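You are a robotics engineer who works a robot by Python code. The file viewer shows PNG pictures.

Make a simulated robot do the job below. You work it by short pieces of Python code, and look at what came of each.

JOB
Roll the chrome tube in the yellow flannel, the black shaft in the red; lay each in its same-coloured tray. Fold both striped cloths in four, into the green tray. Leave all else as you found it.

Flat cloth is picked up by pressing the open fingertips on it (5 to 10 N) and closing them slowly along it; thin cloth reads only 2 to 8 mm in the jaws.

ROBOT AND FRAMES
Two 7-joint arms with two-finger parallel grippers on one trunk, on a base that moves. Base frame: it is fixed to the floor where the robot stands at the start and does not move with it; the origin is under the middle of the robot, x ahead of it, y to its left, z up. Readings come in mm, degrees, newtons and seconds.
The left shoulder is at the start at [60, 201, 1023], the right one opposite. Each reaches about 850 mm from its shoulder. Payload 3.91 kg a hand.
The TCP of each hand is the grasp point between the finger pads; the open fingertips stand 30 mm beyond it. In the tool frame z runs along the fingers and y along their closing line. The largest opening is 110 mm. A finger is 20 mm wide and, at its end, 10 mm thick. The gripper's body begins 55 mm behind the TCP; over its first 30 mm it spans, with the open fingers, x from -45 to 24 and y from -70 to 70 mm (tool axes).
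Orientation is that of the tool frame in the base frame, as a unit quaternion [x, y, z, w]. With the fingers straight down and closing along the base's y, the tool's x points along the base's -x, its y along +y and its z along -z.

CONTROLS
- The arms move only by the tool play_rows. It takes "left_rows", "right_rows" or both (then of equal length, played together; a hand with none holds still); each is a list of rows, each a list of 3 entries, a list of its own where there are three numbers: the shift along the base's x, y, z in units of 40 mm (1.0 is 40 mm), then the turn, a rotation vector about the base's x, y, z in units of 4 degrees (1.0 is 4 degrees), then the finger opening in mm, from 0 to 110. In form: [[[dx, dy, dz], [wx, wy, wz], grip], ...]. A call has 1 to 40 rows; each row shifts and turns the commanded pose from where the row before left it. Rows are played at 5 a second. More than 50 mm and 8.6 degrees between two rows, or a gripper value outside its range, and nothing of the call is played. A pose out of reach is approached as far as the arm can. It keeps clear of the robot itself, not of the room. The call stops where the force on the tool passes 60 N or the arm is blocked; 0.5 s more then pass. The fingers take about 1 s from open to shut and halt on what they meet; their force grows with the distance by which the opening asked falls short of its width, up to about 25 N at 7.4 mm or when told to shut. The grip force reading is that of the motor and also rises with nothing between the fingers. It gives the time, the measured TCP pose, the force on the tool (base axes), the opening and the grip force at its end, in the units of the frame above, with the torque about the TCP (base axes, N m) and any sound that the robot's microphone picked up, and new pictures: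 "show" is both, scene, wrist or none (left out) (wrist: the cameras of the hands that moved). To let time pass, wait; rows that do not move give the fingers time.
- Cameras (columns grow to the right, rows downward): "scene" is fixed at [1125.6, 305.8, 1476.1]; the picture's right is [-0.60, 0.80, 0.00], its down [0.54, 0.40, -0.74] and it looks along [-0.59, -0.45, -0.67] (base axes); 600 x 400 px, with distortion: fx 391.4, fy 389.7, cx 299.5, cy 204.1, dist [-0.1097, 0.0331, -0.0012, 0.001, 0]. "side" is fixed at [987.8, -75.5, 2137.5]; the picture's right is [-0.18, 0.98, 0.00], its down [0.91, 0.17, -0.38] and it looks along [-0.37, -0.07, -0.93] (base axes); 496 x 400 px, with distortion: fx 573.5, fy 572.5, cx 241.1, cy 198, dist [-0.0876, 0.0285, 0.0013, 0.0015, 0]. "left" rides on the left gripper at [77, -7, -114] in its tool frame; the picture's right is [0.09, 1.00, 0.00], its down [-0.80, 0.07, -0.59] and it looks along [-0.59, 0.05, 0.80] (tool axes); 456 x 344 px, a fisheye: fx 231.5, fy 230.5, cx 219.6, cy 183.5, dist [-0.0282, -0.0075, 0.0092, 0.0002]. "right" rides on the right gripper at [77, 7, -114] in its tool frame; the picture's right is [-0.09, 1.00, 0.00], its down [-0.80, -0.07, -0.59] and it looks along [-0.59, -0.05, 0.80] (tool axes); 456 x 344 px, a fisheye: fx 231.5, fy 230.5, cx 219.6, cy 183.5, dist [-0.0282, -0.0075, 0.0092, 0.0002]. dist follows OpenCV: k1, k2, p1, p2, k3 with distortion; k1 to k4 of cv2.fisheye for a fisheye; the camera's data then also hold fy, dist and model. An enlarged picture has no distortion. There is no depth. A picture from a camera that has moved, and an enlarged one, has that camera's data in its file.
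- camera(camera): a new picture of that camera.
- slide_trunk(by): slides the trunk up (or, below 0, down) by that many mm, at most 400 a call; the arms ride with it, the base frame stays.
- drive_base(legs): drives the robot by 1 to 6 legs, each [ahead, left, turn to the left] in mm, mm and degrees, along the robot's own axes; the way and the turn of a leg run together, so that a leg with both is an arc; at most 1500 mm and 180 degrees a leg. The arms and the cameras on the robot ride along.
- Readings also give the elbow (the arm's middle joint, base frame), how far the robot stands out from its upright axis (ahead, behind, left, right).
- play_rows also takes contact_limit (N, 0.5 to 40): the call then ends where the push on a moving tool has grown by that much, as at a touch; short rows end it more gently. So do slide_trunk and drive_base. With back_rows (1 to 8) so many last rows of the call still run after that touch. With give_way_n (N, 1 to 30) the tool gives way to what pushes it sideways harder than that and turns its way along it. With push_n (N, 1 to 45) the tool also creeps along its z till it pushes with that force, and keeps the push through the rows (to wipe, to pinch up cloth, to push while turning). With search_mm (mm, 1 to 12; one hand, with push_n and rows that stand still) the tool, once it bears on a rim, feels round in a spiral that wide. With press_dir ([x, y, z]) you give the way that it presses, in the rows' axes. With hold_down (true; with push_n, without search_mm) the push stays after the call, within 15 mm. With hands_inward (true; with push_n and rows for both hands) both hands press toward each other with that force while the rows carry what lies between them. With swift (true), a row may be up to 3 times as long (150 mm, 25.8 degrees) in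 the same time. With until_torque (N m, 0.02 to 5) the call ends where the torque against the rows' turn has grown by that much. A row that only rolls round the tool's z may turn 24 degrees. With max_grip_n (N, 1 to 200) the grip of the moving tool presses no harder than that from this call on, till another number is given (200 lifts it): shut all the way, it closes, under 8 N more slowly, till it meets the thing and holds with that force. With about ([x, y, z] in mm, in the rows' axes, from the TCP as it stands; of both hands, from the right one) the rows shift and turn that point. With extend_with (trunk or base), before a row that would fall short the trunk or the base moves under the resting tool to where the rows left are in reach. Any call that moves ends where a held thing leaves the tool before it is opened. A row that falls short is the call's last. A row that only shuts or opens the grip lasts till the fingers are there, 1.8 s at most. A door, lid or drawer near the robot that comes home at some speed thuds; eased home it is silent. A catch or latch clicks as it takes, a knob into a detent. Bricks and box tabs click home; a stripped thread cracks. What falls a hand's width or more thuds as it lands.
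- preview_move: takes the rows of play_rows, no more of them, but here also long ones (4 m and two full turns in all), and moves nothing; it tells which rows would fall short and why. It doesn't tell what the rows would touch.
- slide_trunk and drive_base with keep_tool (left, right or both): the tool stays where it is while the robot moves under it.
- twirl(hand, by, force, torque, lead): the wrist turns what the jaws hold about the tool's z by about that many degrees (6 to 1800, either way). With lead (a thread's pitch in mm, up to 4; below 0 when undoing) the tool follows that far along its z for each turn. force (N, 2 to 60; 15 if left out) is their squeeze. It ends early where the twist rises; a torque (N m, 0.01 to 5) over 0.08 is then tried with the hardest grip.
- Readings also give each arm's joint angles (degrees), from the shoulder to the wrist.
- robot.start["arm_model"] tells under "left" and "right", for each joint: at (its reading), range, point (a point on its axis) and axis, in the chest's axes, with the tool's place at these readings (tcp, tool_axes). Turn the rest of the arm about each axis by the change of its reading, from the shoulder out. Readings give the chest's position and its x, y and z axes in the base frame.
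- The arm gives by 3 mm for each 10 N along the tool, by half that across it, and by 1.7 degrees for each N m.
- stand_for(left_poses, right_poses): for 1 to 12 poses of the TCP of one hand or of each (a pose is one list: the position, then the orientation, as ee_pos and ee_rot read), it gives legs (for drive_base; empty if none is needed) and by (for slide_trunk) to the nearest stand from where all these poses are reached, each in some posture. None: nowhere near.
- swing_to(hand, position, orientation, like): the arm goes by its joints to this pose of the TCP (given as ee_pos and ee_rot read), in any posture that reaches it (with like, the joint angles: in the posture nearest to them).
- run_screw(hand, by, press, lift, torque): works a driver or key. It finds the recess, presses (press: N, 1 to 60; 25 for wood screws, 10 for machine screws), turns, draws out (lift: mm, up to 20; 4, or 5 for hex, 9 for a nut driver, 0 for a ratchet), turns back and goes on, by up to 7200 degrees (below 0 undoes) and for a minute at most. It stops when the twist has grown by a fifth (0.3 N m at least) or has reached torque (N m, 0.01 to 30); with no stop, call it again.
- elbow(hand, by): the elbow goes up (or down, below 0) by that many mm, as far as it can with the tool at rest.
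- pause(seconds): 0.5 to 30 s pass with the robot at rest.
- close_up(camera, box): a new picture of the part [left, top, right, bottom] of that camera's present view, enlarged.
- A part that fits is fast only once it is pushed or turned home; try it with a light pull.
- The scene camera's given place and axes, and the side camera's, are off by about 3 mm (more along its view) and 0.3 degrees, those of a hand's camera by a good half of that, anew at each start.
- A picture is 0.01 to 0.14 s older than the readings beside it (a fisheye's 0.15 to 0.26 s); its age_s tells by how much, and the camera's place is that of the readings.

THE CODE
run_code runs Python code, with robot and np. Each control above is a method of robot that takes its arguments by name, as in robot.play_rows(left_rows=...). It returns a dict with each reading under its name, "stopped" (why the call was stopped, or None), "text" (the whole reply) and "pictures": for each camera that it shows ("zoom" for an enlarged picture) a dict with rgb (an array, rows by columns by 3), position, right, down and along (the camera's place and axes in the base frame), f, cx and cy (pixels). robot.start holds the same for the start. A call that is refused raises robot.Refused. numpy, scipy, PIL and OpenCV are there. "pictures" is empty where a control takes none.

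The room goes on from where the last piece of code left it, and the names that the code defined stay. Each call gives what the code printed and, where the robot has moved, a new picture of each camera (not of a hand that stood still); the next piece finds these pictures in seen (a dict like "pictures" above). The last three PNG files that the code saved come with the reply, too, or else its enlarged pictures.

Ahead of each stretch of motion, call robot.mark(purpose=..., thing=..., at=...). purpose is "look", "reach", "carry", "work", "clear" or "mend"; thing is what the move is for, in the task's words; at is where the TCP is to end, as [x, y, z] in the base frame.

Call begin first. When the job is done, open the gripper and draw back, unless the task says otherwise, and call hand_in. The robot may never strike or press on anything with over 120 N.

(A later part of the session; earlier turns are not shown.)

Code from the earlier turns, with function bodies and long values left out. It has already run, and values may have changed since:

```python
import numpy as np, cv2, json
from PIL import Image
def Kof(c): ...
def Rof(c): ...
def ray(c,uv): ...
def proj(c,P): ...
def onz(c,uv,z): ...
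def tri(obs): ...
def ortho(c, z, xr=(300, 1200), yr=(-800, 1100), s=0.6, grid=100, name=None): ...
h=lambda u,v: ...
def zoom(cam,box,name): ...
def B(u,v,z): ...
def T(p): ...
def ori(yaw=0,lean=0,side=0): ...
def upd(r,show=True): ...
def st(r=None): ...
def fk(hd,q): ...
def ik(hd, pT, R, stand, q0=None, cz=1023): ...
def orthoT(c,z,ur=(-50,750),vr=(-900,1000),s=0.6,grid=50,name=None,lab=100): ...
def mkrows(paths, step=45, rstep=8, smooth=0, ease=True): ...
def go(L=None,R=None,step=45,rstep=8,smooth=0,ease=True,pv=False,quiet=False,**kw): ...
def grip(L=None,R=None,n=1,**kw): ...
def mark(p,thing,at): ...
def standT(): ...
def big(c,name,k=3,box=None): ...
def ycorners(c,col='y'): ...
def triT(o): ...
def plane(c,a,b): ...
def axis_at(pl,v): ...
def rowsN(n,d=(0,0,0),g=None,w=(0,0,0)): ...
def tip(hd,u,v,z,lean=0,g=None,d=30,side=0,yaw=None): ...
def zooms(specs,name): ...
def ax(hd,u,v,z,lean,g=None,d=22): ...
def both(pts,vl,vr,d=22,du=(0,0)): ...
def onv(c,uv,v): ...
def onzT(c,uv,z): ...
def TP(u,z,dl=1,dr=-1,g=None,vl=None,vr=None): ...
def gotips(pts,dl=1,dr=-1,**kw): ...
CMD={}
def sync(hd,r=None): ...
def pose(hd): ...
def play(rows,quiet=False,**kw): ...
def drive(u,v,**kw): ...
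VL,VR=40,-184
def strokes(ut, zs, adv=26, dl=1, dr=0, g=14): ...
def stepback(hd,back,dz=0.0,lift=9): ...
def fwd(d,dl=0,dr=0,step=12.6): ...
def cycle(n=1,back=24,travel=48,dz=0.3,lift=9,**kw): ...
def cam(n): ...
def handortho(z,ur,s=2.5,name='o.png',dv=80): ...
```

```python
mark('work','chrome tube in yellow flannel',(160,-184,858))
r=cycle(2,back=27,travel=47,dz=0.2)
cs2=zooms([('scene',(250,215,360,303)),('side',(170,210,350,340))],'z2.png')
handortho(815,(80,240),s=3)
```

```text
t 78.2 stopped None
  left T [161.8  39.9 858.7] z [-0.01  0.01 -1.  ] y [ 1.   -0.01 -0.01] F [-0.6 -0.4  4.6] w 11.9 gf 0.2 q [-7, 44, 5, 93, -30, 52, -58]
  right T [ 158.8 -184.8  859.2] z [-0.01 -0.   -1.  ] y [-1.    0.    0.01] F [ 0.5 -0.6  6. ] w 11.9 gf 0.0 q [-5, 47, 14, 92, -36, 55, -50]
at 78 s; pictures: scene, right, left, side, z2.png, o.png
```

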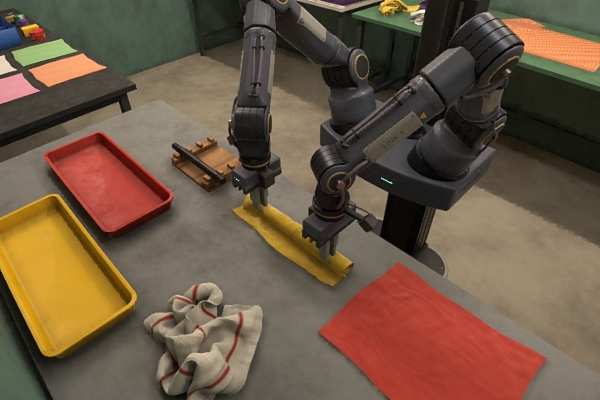

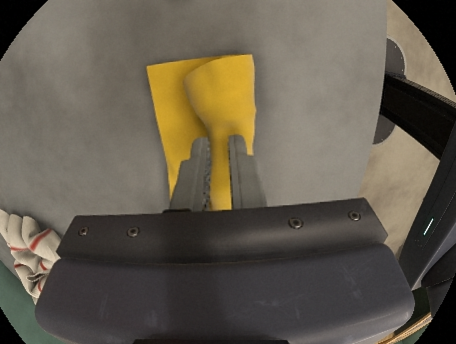

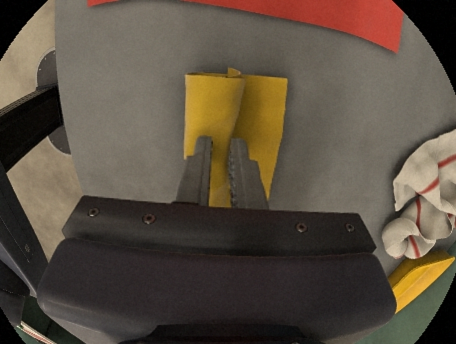

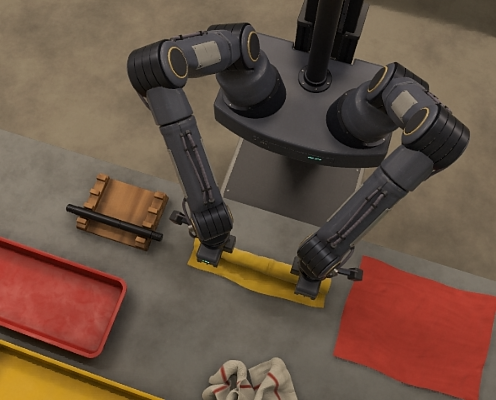

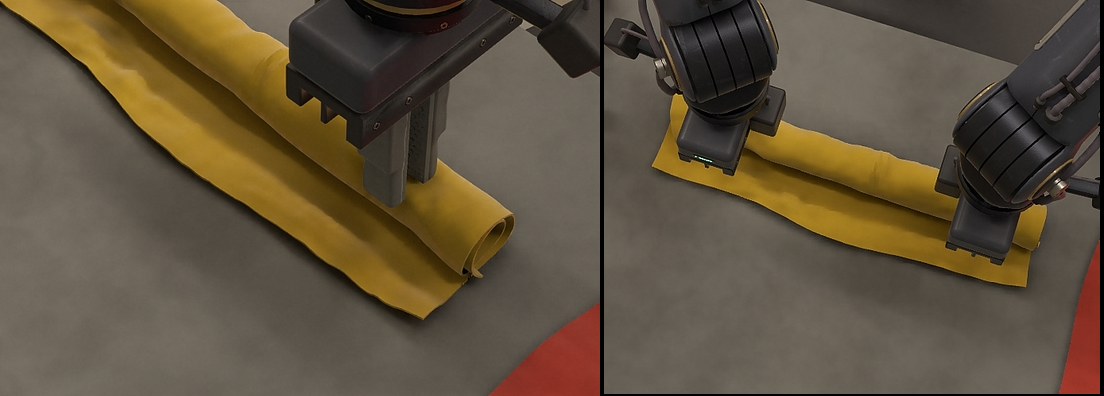

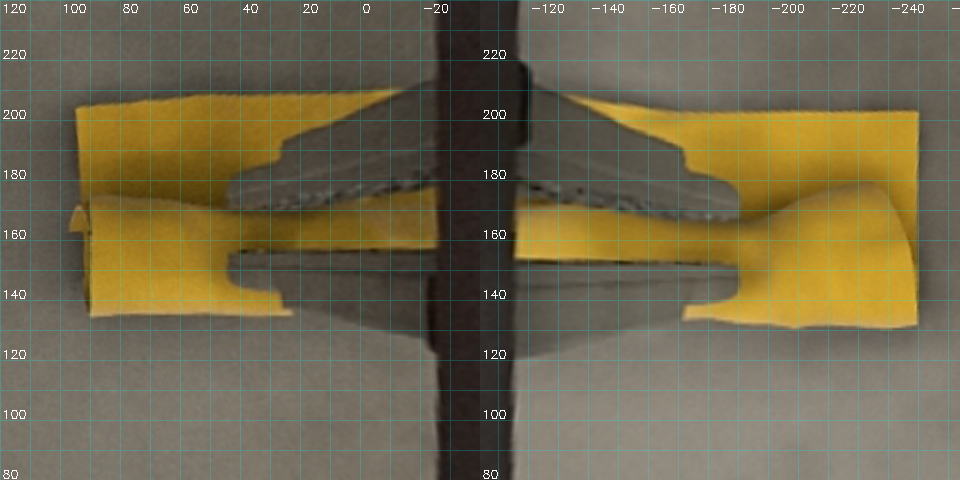

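```python
mark('work','chrome tube in yellow flannel',(207,-184,859))
r=cycle(2,back=23,travel=46,dz=0.2)
cs2=zooms([('scene',(240,215,350,303)),('side',(170,210,350,340))],'z2.png')
handortho(815,(120,280),s=3)
```

```text
t 82.6 stopped None
  left T [207.8  39.7 859.7] z [-0.01  0.   -1.  ] y [ 1.   -0.   -0.01] F [-0.1 -0.4  5.4] w 11.9 gf 0.7 q [-6, 50, 6, 81, -29, 57, -62]
  right T [ 204.8 -185.   860.6] z [-0.01 -0.   -1.  ] y [-1.   -0.    0.01] F [ 0.2 -0.9  8.9] w 11.9 gf 0.0 q [-5, 52, 14, 80, -35, 60, -55]
at 83 s; pictures: scene, right, left, side, z2.png, o.png
```

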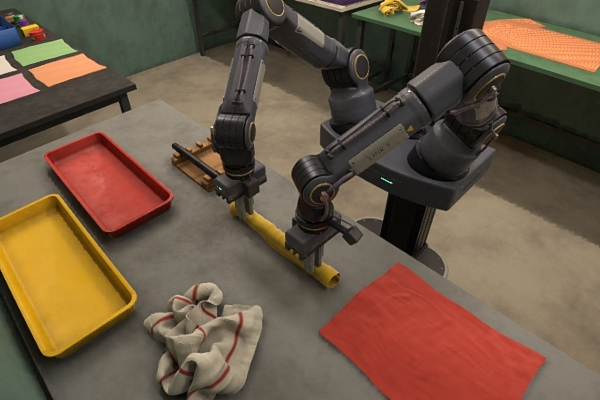

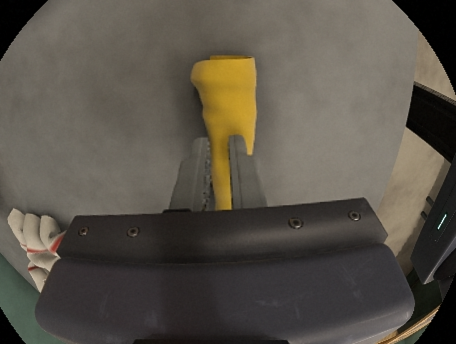

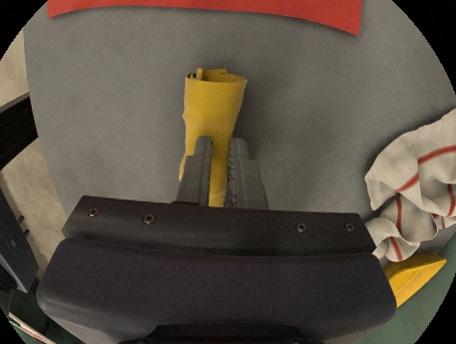

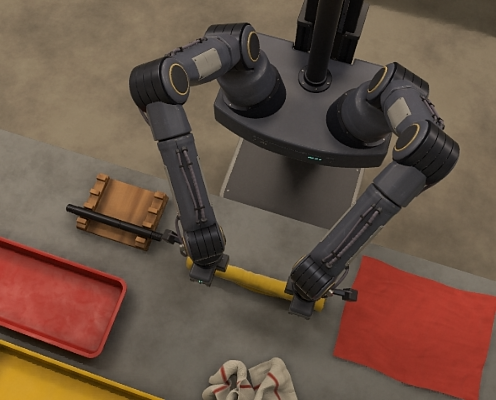

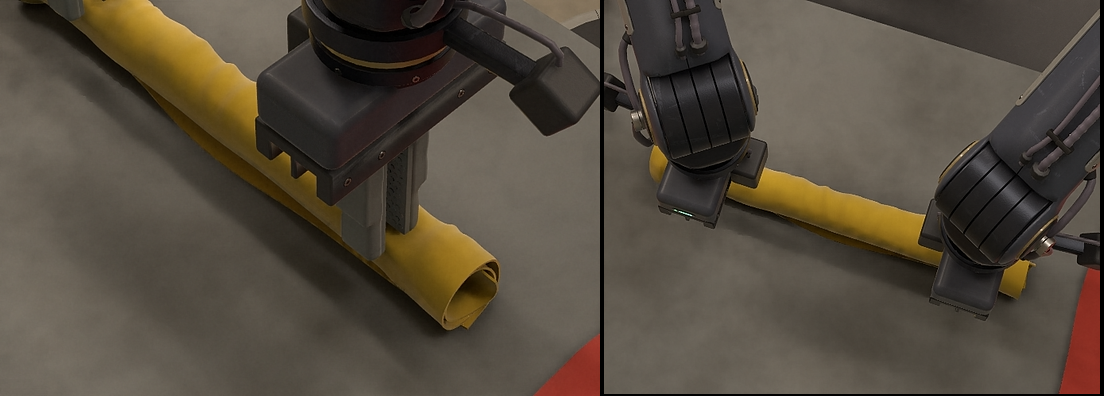

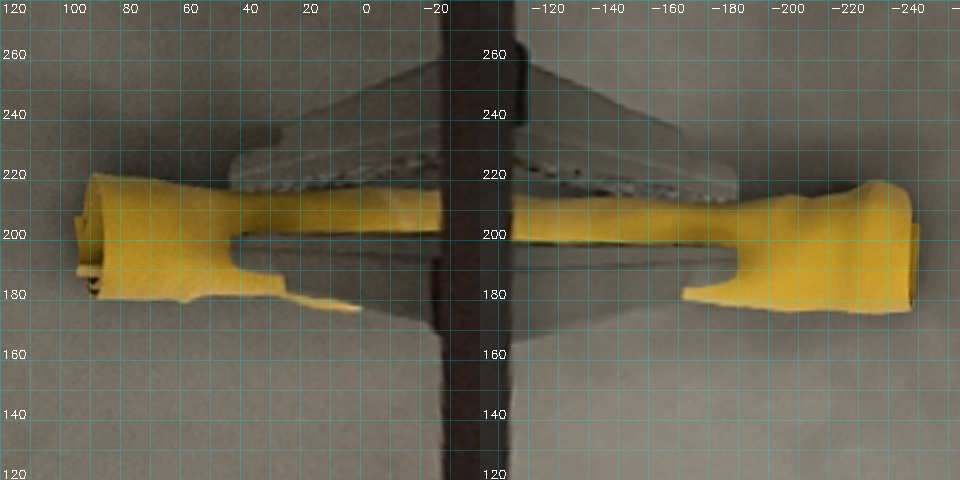

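```python
mark('clear','chrome tube in yellow flannel',(205,-184,880))
pl=T(CMD['left'][0]);pr=T(CMD['right'][0])
r=go(L=[(pl+[0,0,4],),(pl+[0,0,20],)],R=[(pr+[0,0,4],),(pr+[0,0,20],)],step=[2,16],ease=False,quiet=True)
mark('reach','black shaft',(168.5,-447,900))
r=go(L=[((170,70,920),None,22),((80,110,935),None,30)],R=[((195,-280,910),None,40),((168.5,-447,900),ori(90),50)],smooth=1)
zr=zoom('right',(120,0,320,210),'z1.png')
_=orthoT(cam('right'),835,ur=(100,240),vr=(-620,-280),s=3,grid=10,lab=20,name='o.png')
```

```text
t 86.5 stopped None
  left T [ 77.8 110.6 934.9] z [-0.  0. -1.] y [ 1.  0. -0.] F [-0.2 -0.1  0.3] w 28.9 gf 0.1 q [-1, 21, 7, 110, -28, 55, -65]
  right T [ 166.9 -448.7  898.3] z [-0.01 -0.   -1.  ] y [-1.   -0.    0.01] F [-0.2 -0.3  0.1] w 50.3 gf 0.0 q [25, 34, 14, 85, -32, 61, -87]
resync right 2.9 0.5
at 87 s; pictures: scene, right, left, side, z1.png, o.png
```

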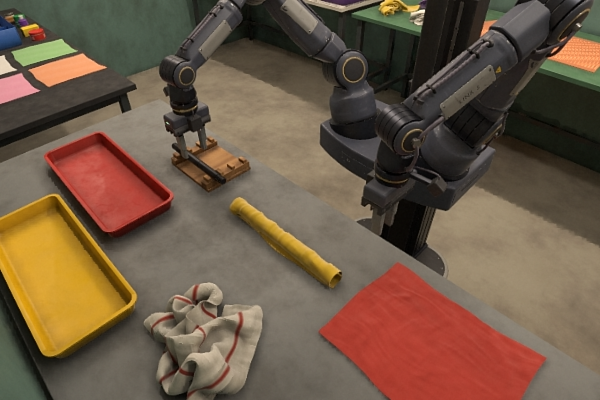

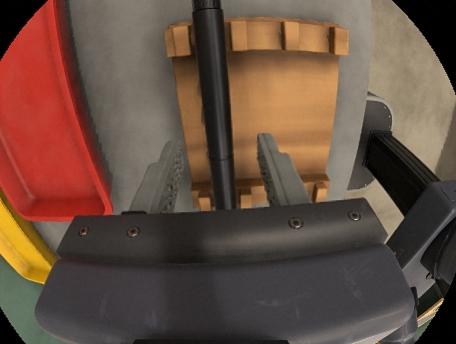

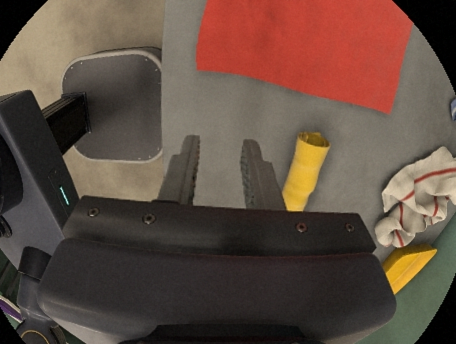

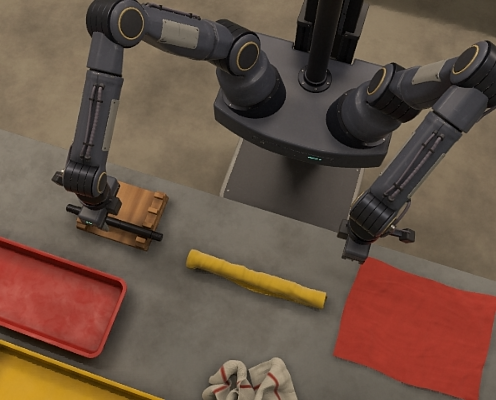

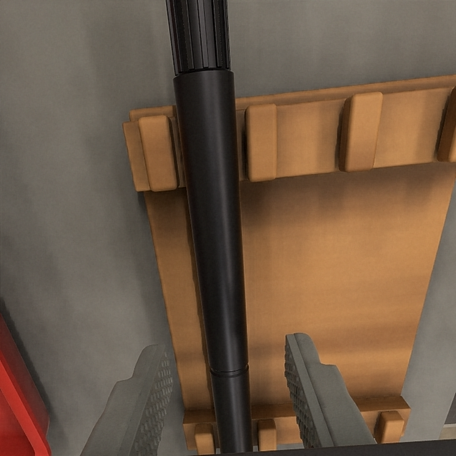

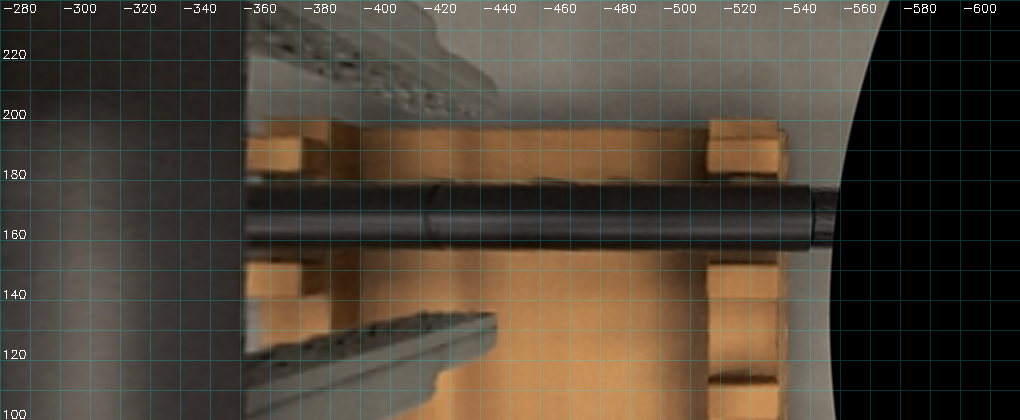

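```python
mark('reach','black shaft',(168,-446,859))
r=go(R=[((168,-446,859),ori(90),42)],step=25,quiet=True)
r=grip(R=0)
mark('carry','black shaft',(125,318,835))
r=go(R=[((168,-446,885),),((150,-400,915),),((120,-110,915),)],smooth=1)
```

```text
t 88.3 stopped None
  left T [ 77.2 110.3 934.5] z [-0.  0. -1.] y [ 1.  0. -0.] F [-0.4 -0.3  0.2] w 28.9 gf 0.1 q [-1, 21, 7, 110, -28, 55, -65]
  right T [ 167.8 -445.   859.3] z [-0.01 -0.   -1.  ] y [-1.    0.    0.01] F [-1.7  1.   0.2] w 21.4 gf 25.1 q [25, 38, 13, 87, -34, 56, -85]
t 90.9 stopped None
  left T [ 77.4 110.8 934.3] z [-0.  0. -1.] y [ 1.  0. -0.] F [0. 0. 0.] w 28.9 gf 0.1 q [-1, 21, 7, 110, -28, 55, -65]
  right T [ 119.7 -107.8  915.1] z [-0. -0. -1.] y [-1.  0.  0.] F [-0.1 -0.2 -6.7] w 21.4 gf 25.5 q [-16, 43, 17, 93, -34, 60, -39]
at 91 s; pictures: scene, right, side
```

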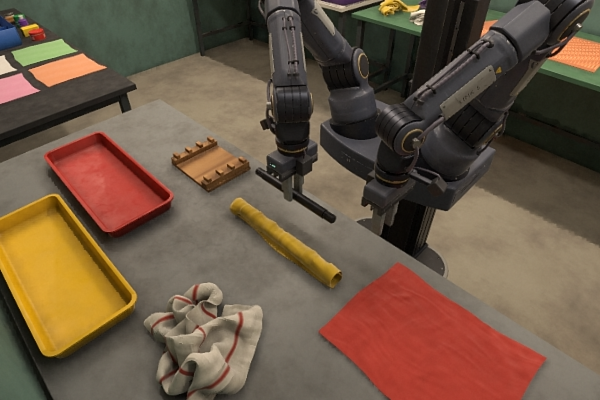

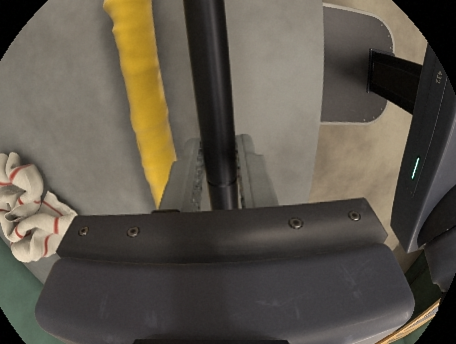

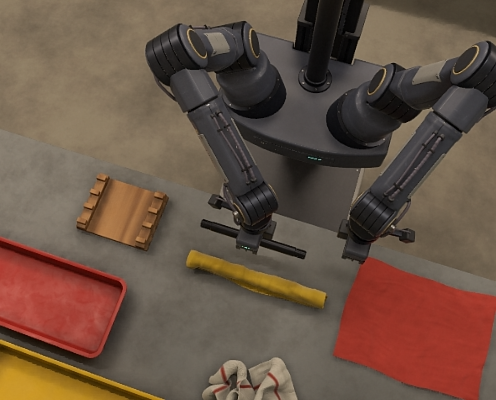

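```python
r=drive(-340,325)
a=orthoT(cam('left'),801,ur=(0,330),vr=(100,700),s=1.6,grid=20,lab=40,name='o.png')
b=orthoT(cam('right'),801,ur=(0,330),vr=(100,700),s=1.6,grid=20,lab=40,name='o2.png')
```

```text
t 93.8 stopped None
  left T [ 83.9 521.8 934.4] z [-0.  0. -1.] y [ 1. -0. -0.] F [0.2 0.3 0.4] w 28.9 gf 0.0 q [-1, 21, 7, 110, -28, 55, -65]
  right T [125.2 301.9 915.5] z [-0. -0. -1.] y [-1.    0.01  0.  ] F [-0.3 -0.1 -6.9] w 21.4 gf 25.1 q [-15, 43, 17, 93, -34, 60, -40]
(array([-334.6,  325.6]), -7.9)
at 94 s; pictures: scene, right, left, side, o.png, o2.png
```

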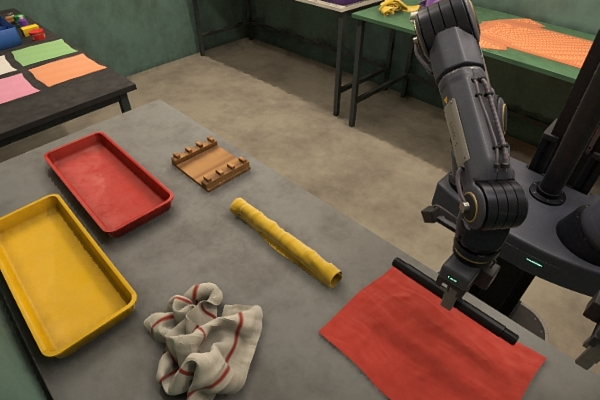

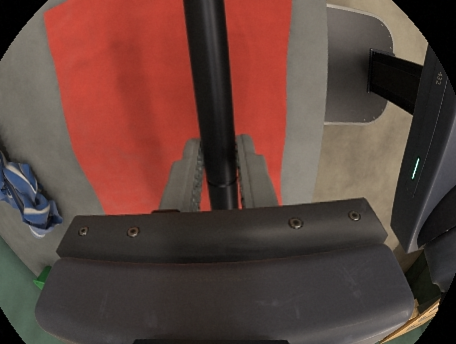

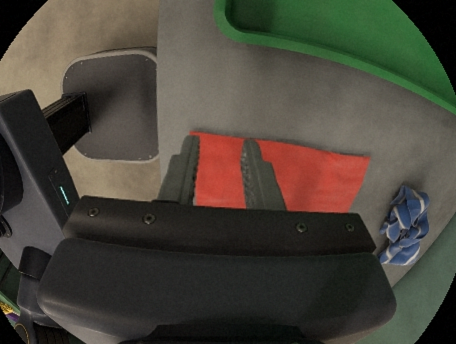

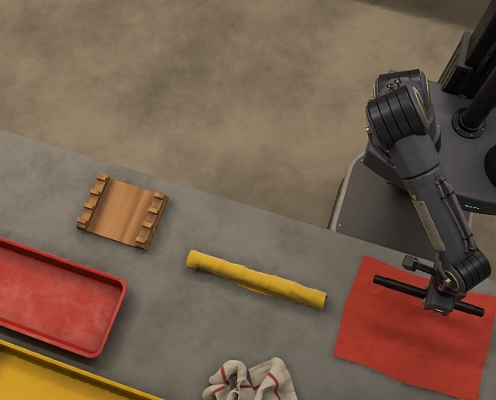

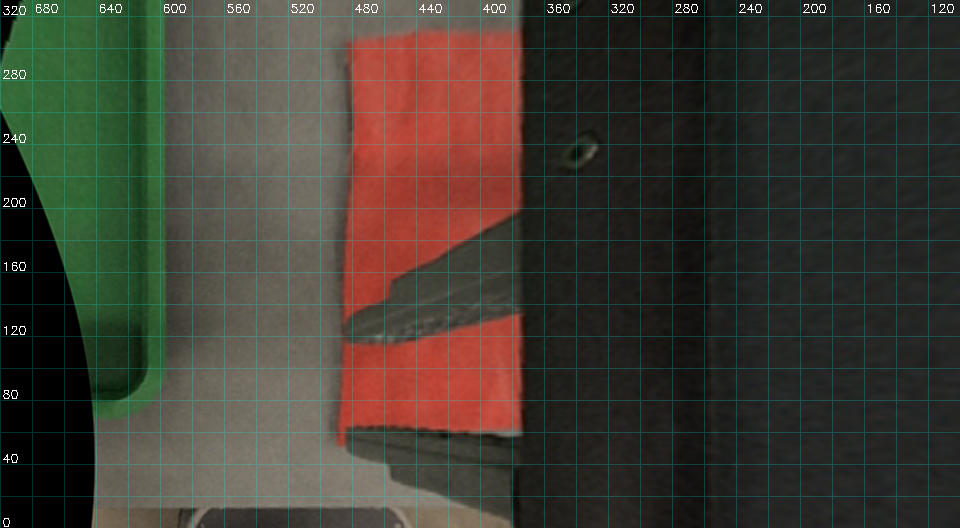

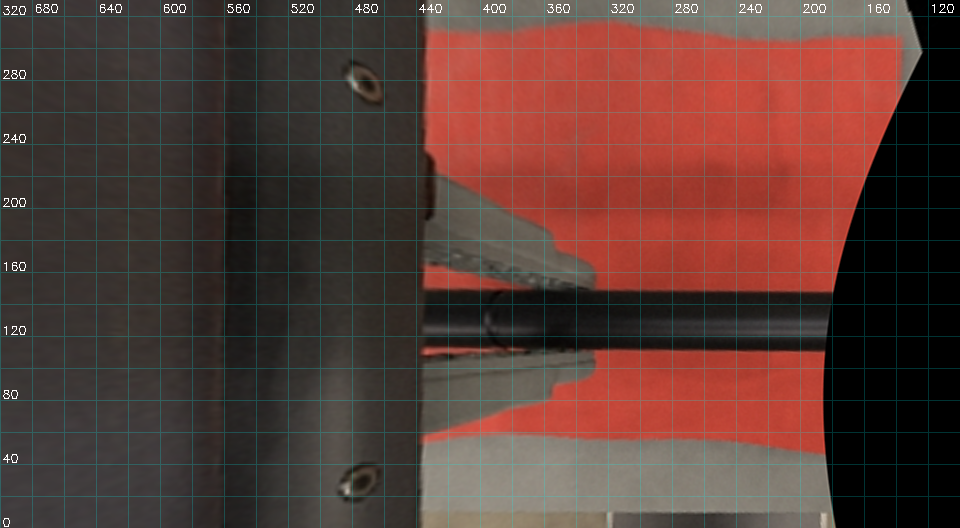

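```python
mark('carry','black shaft',(130,321,834))
r=go(R=[((130,321,880),ori(90)),((130,321,842),)],L=[((80,505,915),ori(-90),26),((76,490,900),None,25)],smooth=1,quiet=True)
r=go(R=[((130,321,828),)],step=4,ease=False,contact_limit=4)
```

```text
t 96.2 stopped stopped in row 4 (right hand): the force on the tool changed by as much as was asked; the commanded pose now lies on the row's line, as far along as the tool got
  left T [ 76.2 490.3 900.4] z [-0.01  0.   -1.  ] y [ 1.   -0.   -0.01] F [0.  0.  0.3] w 24.8 gf 0.1 q [-5, 26, 6, 113, -30, 49, -58]
  right T [130.5 320.6 834.2] z [-0. -0. -1.] y [-1.  0.  0.] F [-0.2 -0.3 -6.3] w 21.4 gf 25.5 q [-16, 54, 14, 92, -38, 51, -36]
at 96 s; pictures: scene, right, left, side
```

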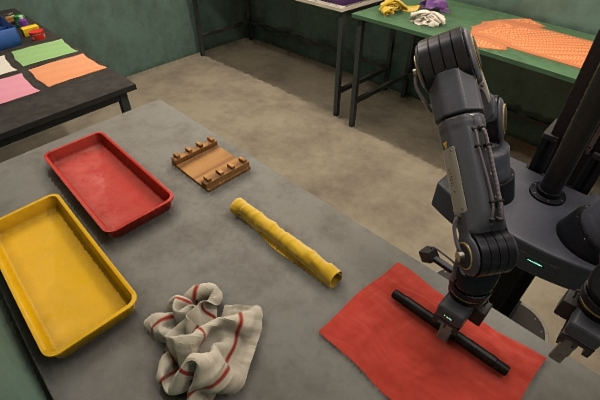

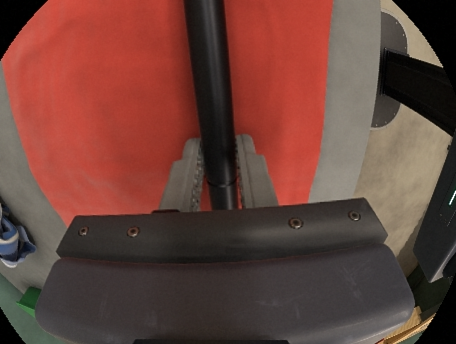

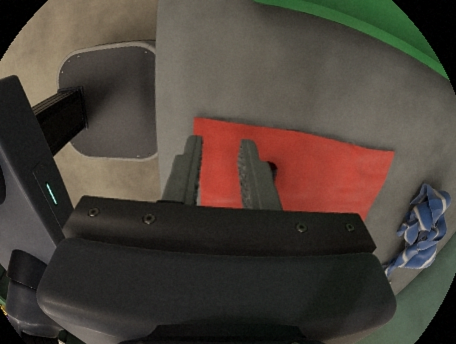

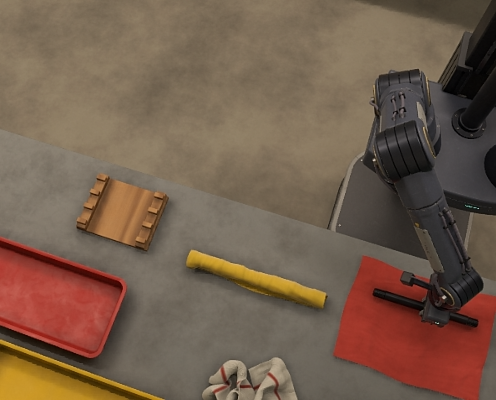

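```python
mark('clear','black shaft',(130,321,866))
r=go(R=[((130.5,320.6,833.5),None,21)],quiet=True)
r=grip(R=34,n=2,quiet=True)
r=go(R=[((130,321,866),)],quiet=True)
VL,VR=432,210
mark('reach','red flannel',(70,210,832))
r=go(R=[((100,250,872),None,26),((70,VR,852),None,25),((70,VR,835),None,25)],
     L=[((76,470,880),None,25),((76,VL,855),None,25),((76,VL,835),None,25)],step=[45,45,20],smooth=1)
handortho(801,(0,180),s=3)
```

```text
t 101.0 stopped None
  left T [ 75.9 432.2 835.3] z [-0.  0. -1.] y [ 1.   -0.01 -0.  ] F [ 0.  -0.2  0.1] w 24.8 gf 0.1 q [-12, 39, 4, 113, -36, 39, -45]
  right T [ 68.8 210.1 832.3] z [ 0.    0.01 -1.  ] y [-1.  0. -0.] F [-0.3 -0.2  0.2] w 25.8 gf 0.1 q [-6, 40, 10, 114, -42, 40, -39]
resync right 3.0 0.5
at 101 s; pictures: scene, right, left, side, o.png
```

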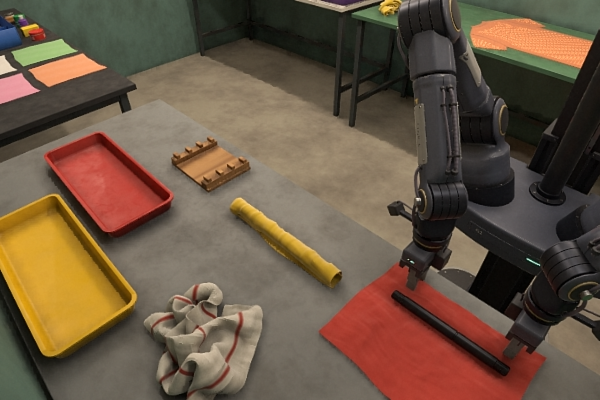

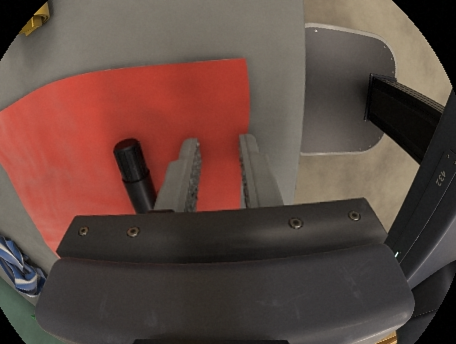

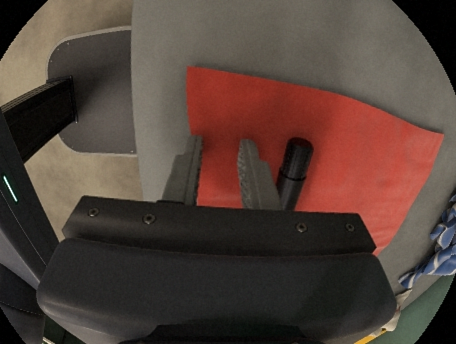

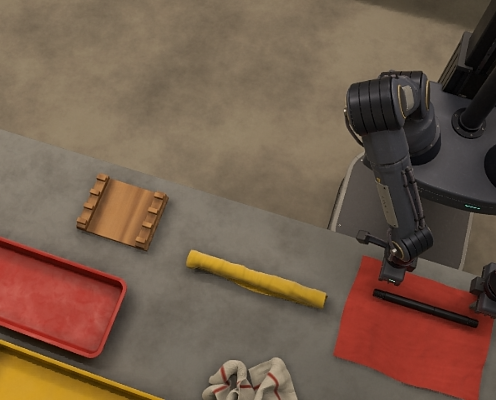

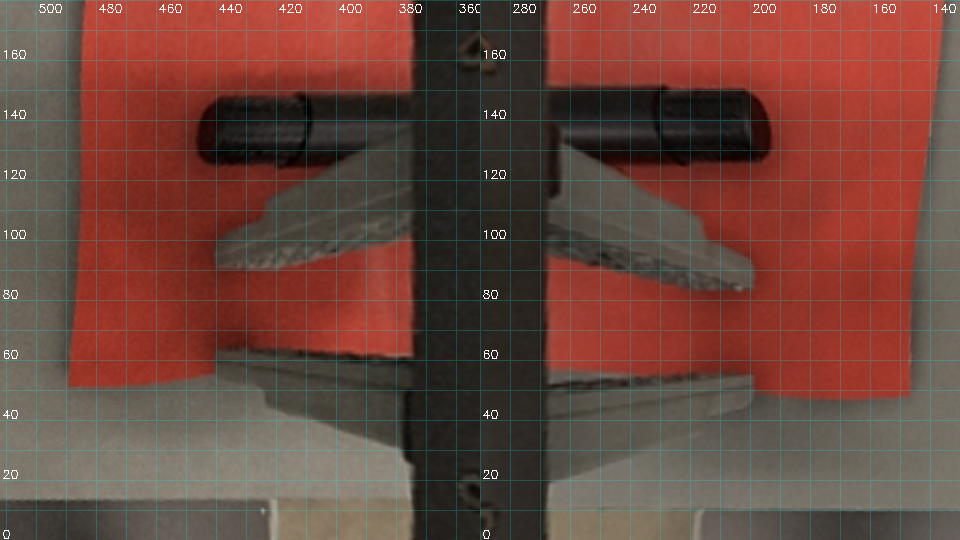

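```python
mark('reach','red flannel',(82,210,831))
r=go(L=[((76,VL,832.5),)],R=[((70.5,VR,832),)],quiet=True)
pr=rowsN(3,g=25)+rowsN(5,(2.2,0,0),[20,15,10,5,0])+rowsN(3,g=0)
r=play({'left':pr,'right':pr},push_n=7)
```

```text
t 104.0 stopped None
  left T [ 87.4 431.2 831.5] z [-0.01  0.   -1.  ] y [ 1.   -0.01 -0.01] F [-1.8 -0.2  7.3] w 2.0 gf 25.0 q [-11, 41, 4, 110, -36, 40, -46]
  right T [ 82.3 210.3 831.5] z [ 0.  0. -1.] y [-1. -0. -0.] F [-1.4  0.2  7.2] w 2.0 gf 24.5 q [-6, 41, 10, 112, -42, 41, -41]
at 104 s; pictures: scene, right, left, side
```

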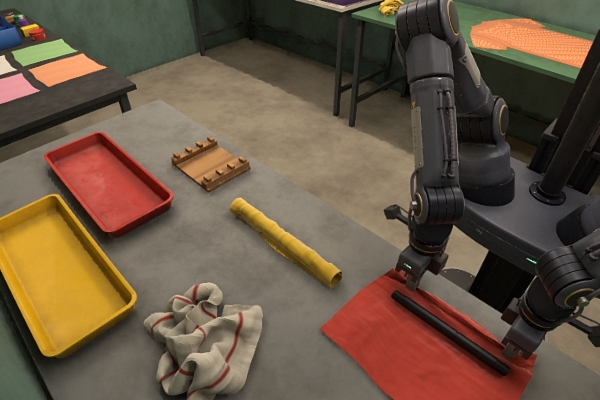

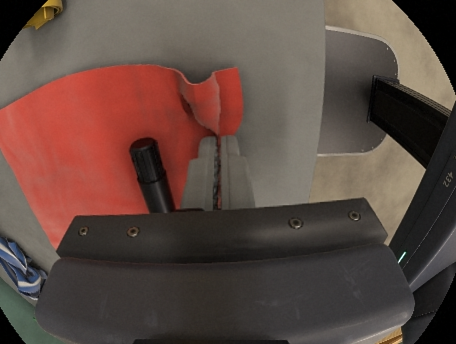

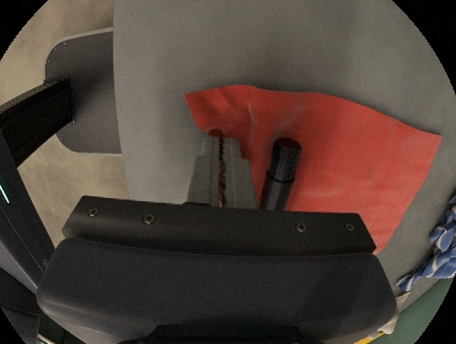

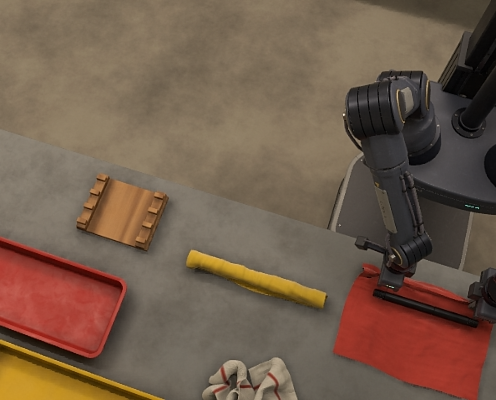

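```python
mark('work','red flannel',(156,210,856))
pts=[(88,816,0),(98,828,4),(118,837,12),(133,833,22),(143,828.5,30)]
r=go(L=[tip('left',u,VL-1,z,l) for u,z,l in pts],R=[tip('right',u+(-5 if i<2 else (0 if i==2 else 4)),VR,z+(0 if i==4 else 2),l) for i,(u,z,l) in enumerate(pts)],step=14,rstep=7)
cs=zooms([('left',(140,40,300,190)),('right',(150,30,310,180))],'z1.png')
cs2=zooms([('scene',(360,255,560,400)),('side',(340,245,496,365))],'z2.png')
```

```text
t 107.0 stopped None
  left T [158.3 431.3 853.9] z [-0.5  -0.   -0.87] y [ 0.87  0.   -0.5 ] F [-0.3  0.1  0.7] w 2.0 gf 25.2 q [-4, 60, 10, 68, -19, 87, -66]
  right T [162.  209.8 854.2] z [-0.5  -0.   -0.86] y [-0.86  0.    0.5 ] F [-0.5  1.1  0.3] w 2.0 gf 24.9 q [-1, 62, 16, 66, -24, 89, -63]
at 107 s; pictures: scene, right, left, side, z1.png, z2.png
```

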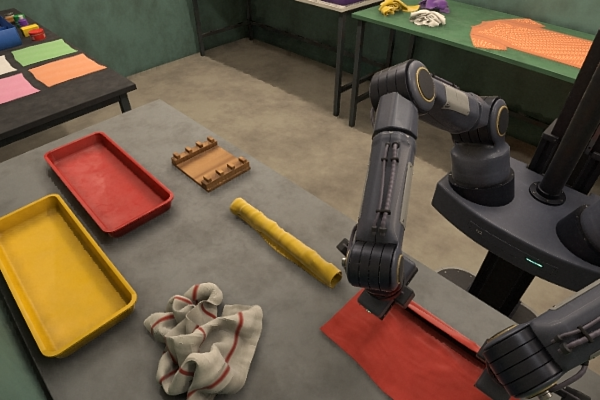

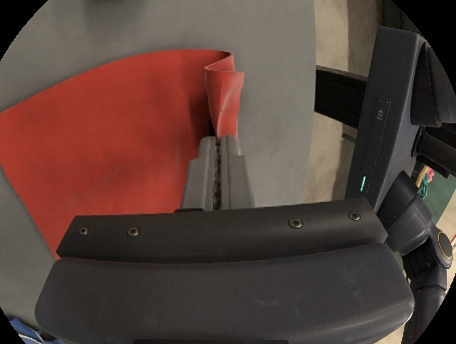

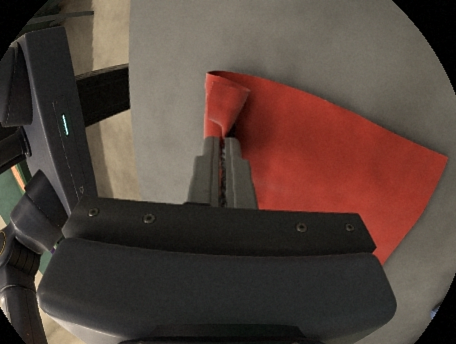

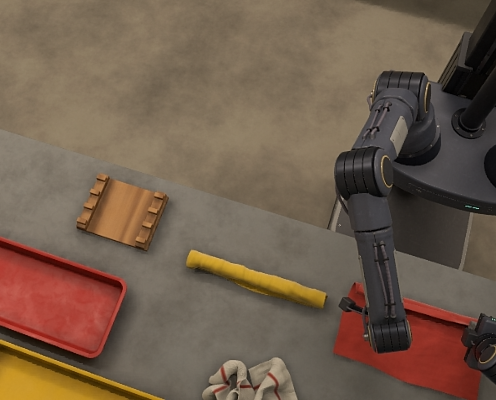

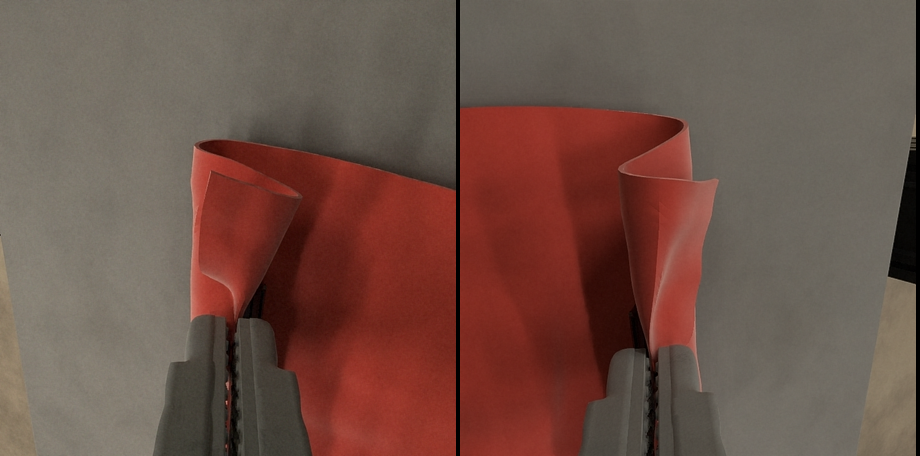

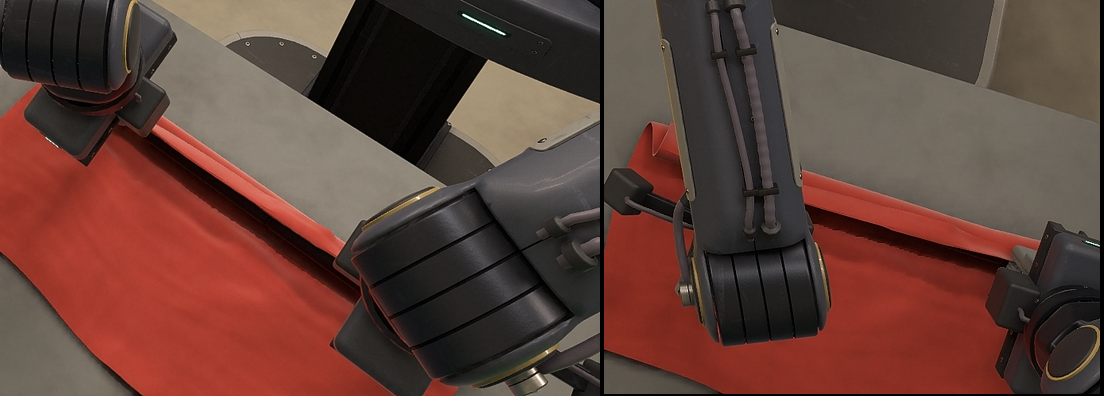

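```python
r=go(L=[tip('left',150,VL-1,827,32)],R=[tip('right',152,VR,827,32)],step=10,quiet=True)
mark('clear','red flannel',(140,215,882))
r=go(L=[tip('left',151,VL-1,828,32,14),tip('left',158,VL-1,840,24,32),tip('left',140,VL-6,852,0,42)],R=[tip('right',153,VR,828,32,14),tip('right',160,VR,840,24,32),tip('right',140,VR+6,852,0,42)],step=[1.5,8,14],ease=False)
VL,VR=426,216
cs=zooms([('left',(140,40,300,190)),('right',(150,30,310,180))],'z1.png')
cs2=zooms([('scene',(360,255,560,400)),('side',(340,245,496,365))],'z2.png')
handortho(813,(80,240),s=3)
```

```text
t 109.4 stopped None
  left T [139.2 426.7 881.5] z [ 0.01  0.   -1.  ] y [1.   0.   0.01] F [ 0.2 -0.2  0.5] w 42.2 gf 0.1 q [-10, 40, 7, 98, -31, 51, -52]
  right T [139.8 215.4 881.8] z [ 0.01 -0.   -1.  ] y [-1.    0.01 -0.01] F [-0.3 -0.1  0.3] w 42.5 gf 0.1 q [-6, 41, 13, 98, -36, 54, -49]
at 109 s; pictures: scene, right, left, side, z1.png, z2.png, o.png
```

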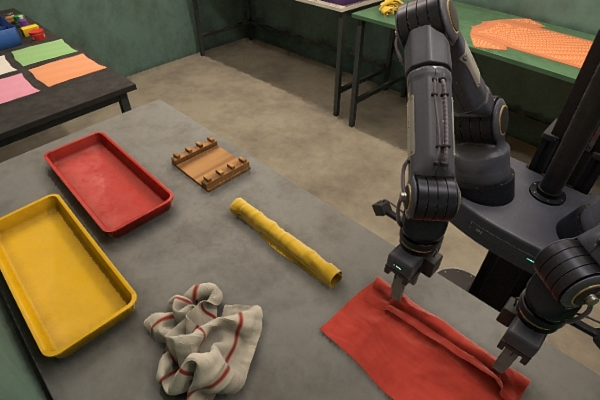

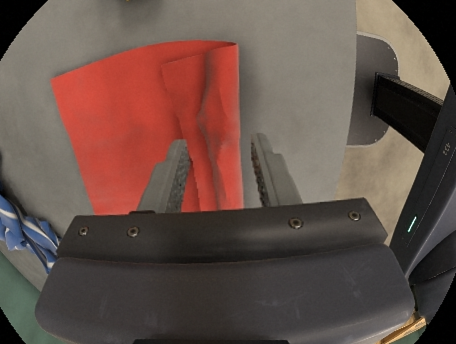

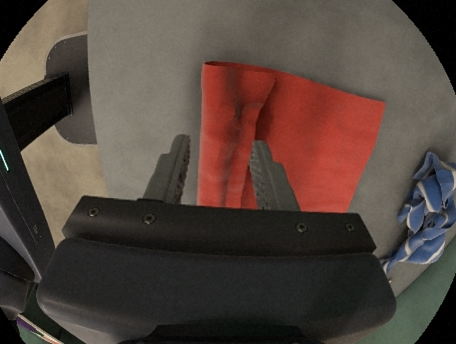

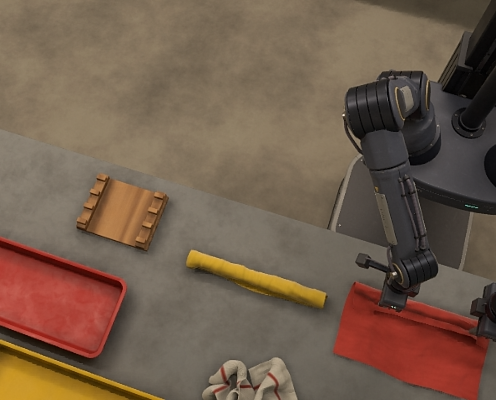

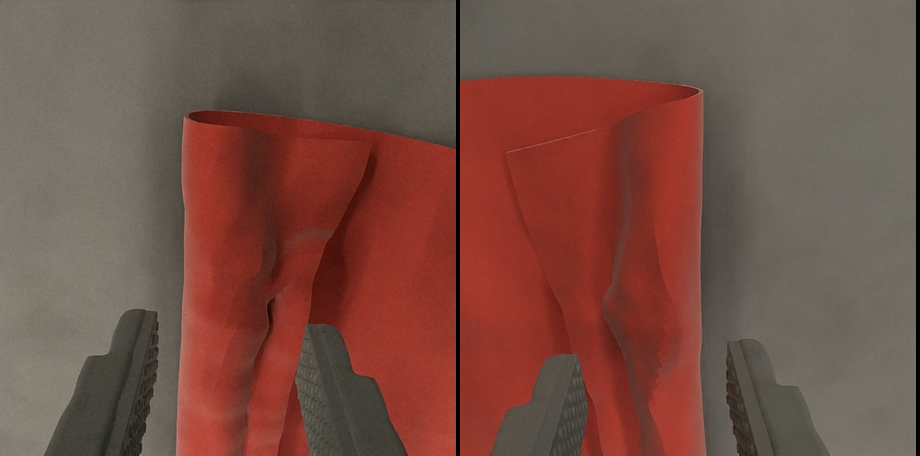

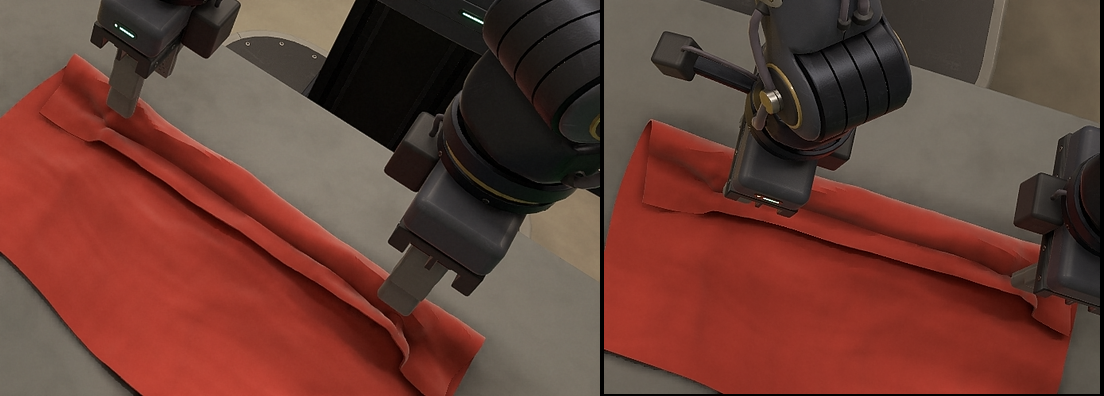

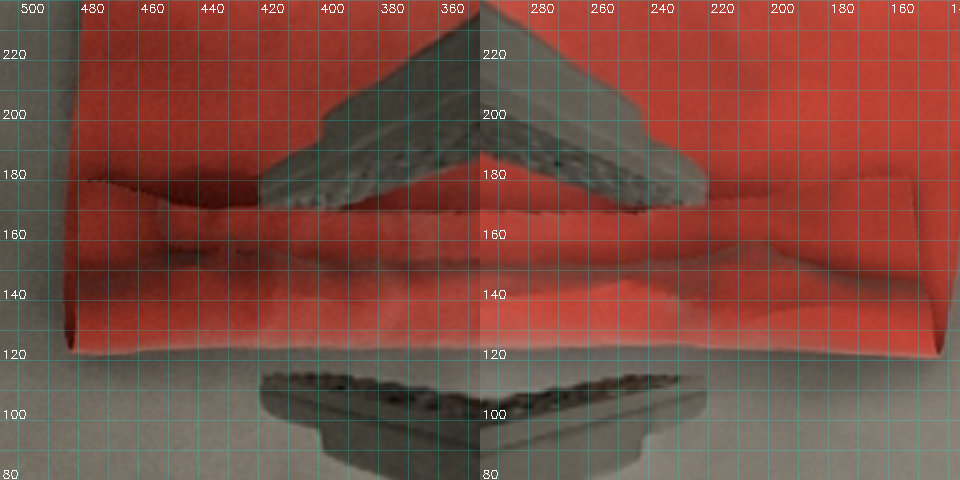

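```python
VL,VR=412,230
mark('work','black shaft in red flannel',(170,230,853))
r=gotips([(128,842,11),(126,832,11)],dl=0,dr=0,step=8,ease=False,quiet=True)
r=gotips([(126,822.3),(170,822.3)],dl=0,dr=0,step=[6,9],ease=False)
cs=zooms([('left',(140,30,300,180)),('right',(150,20,310,170))],'z1.png')
cs2=zooms([('scene',(350,255,550,400)),('side',(340,255,496,375))],'z2.png')
handortho(813,(110,250),s=3,dv=90)
```

```text
t 112.5 stopped None
  left T [169.4 412.4 853.7] z [ 0.  0. -1.] y [1. 0. 0.] F [-0.9  0.1  6.3] w 11.6 gf 0.9 q [-10, 47, 6, 91, -32, 51, -53]
  right T [169.8 230.1 854.1] z [-0. -0. -1.] y [-1.    0.01  0.  ] F [-1.6 -0.5  5.8] w 11.6 gf 0.2 q [-6, 48, 13, 90, -36, 54, -50]
at 113 s; pictures: scene, right, left, side, z1.png, z2.png, o.png
```

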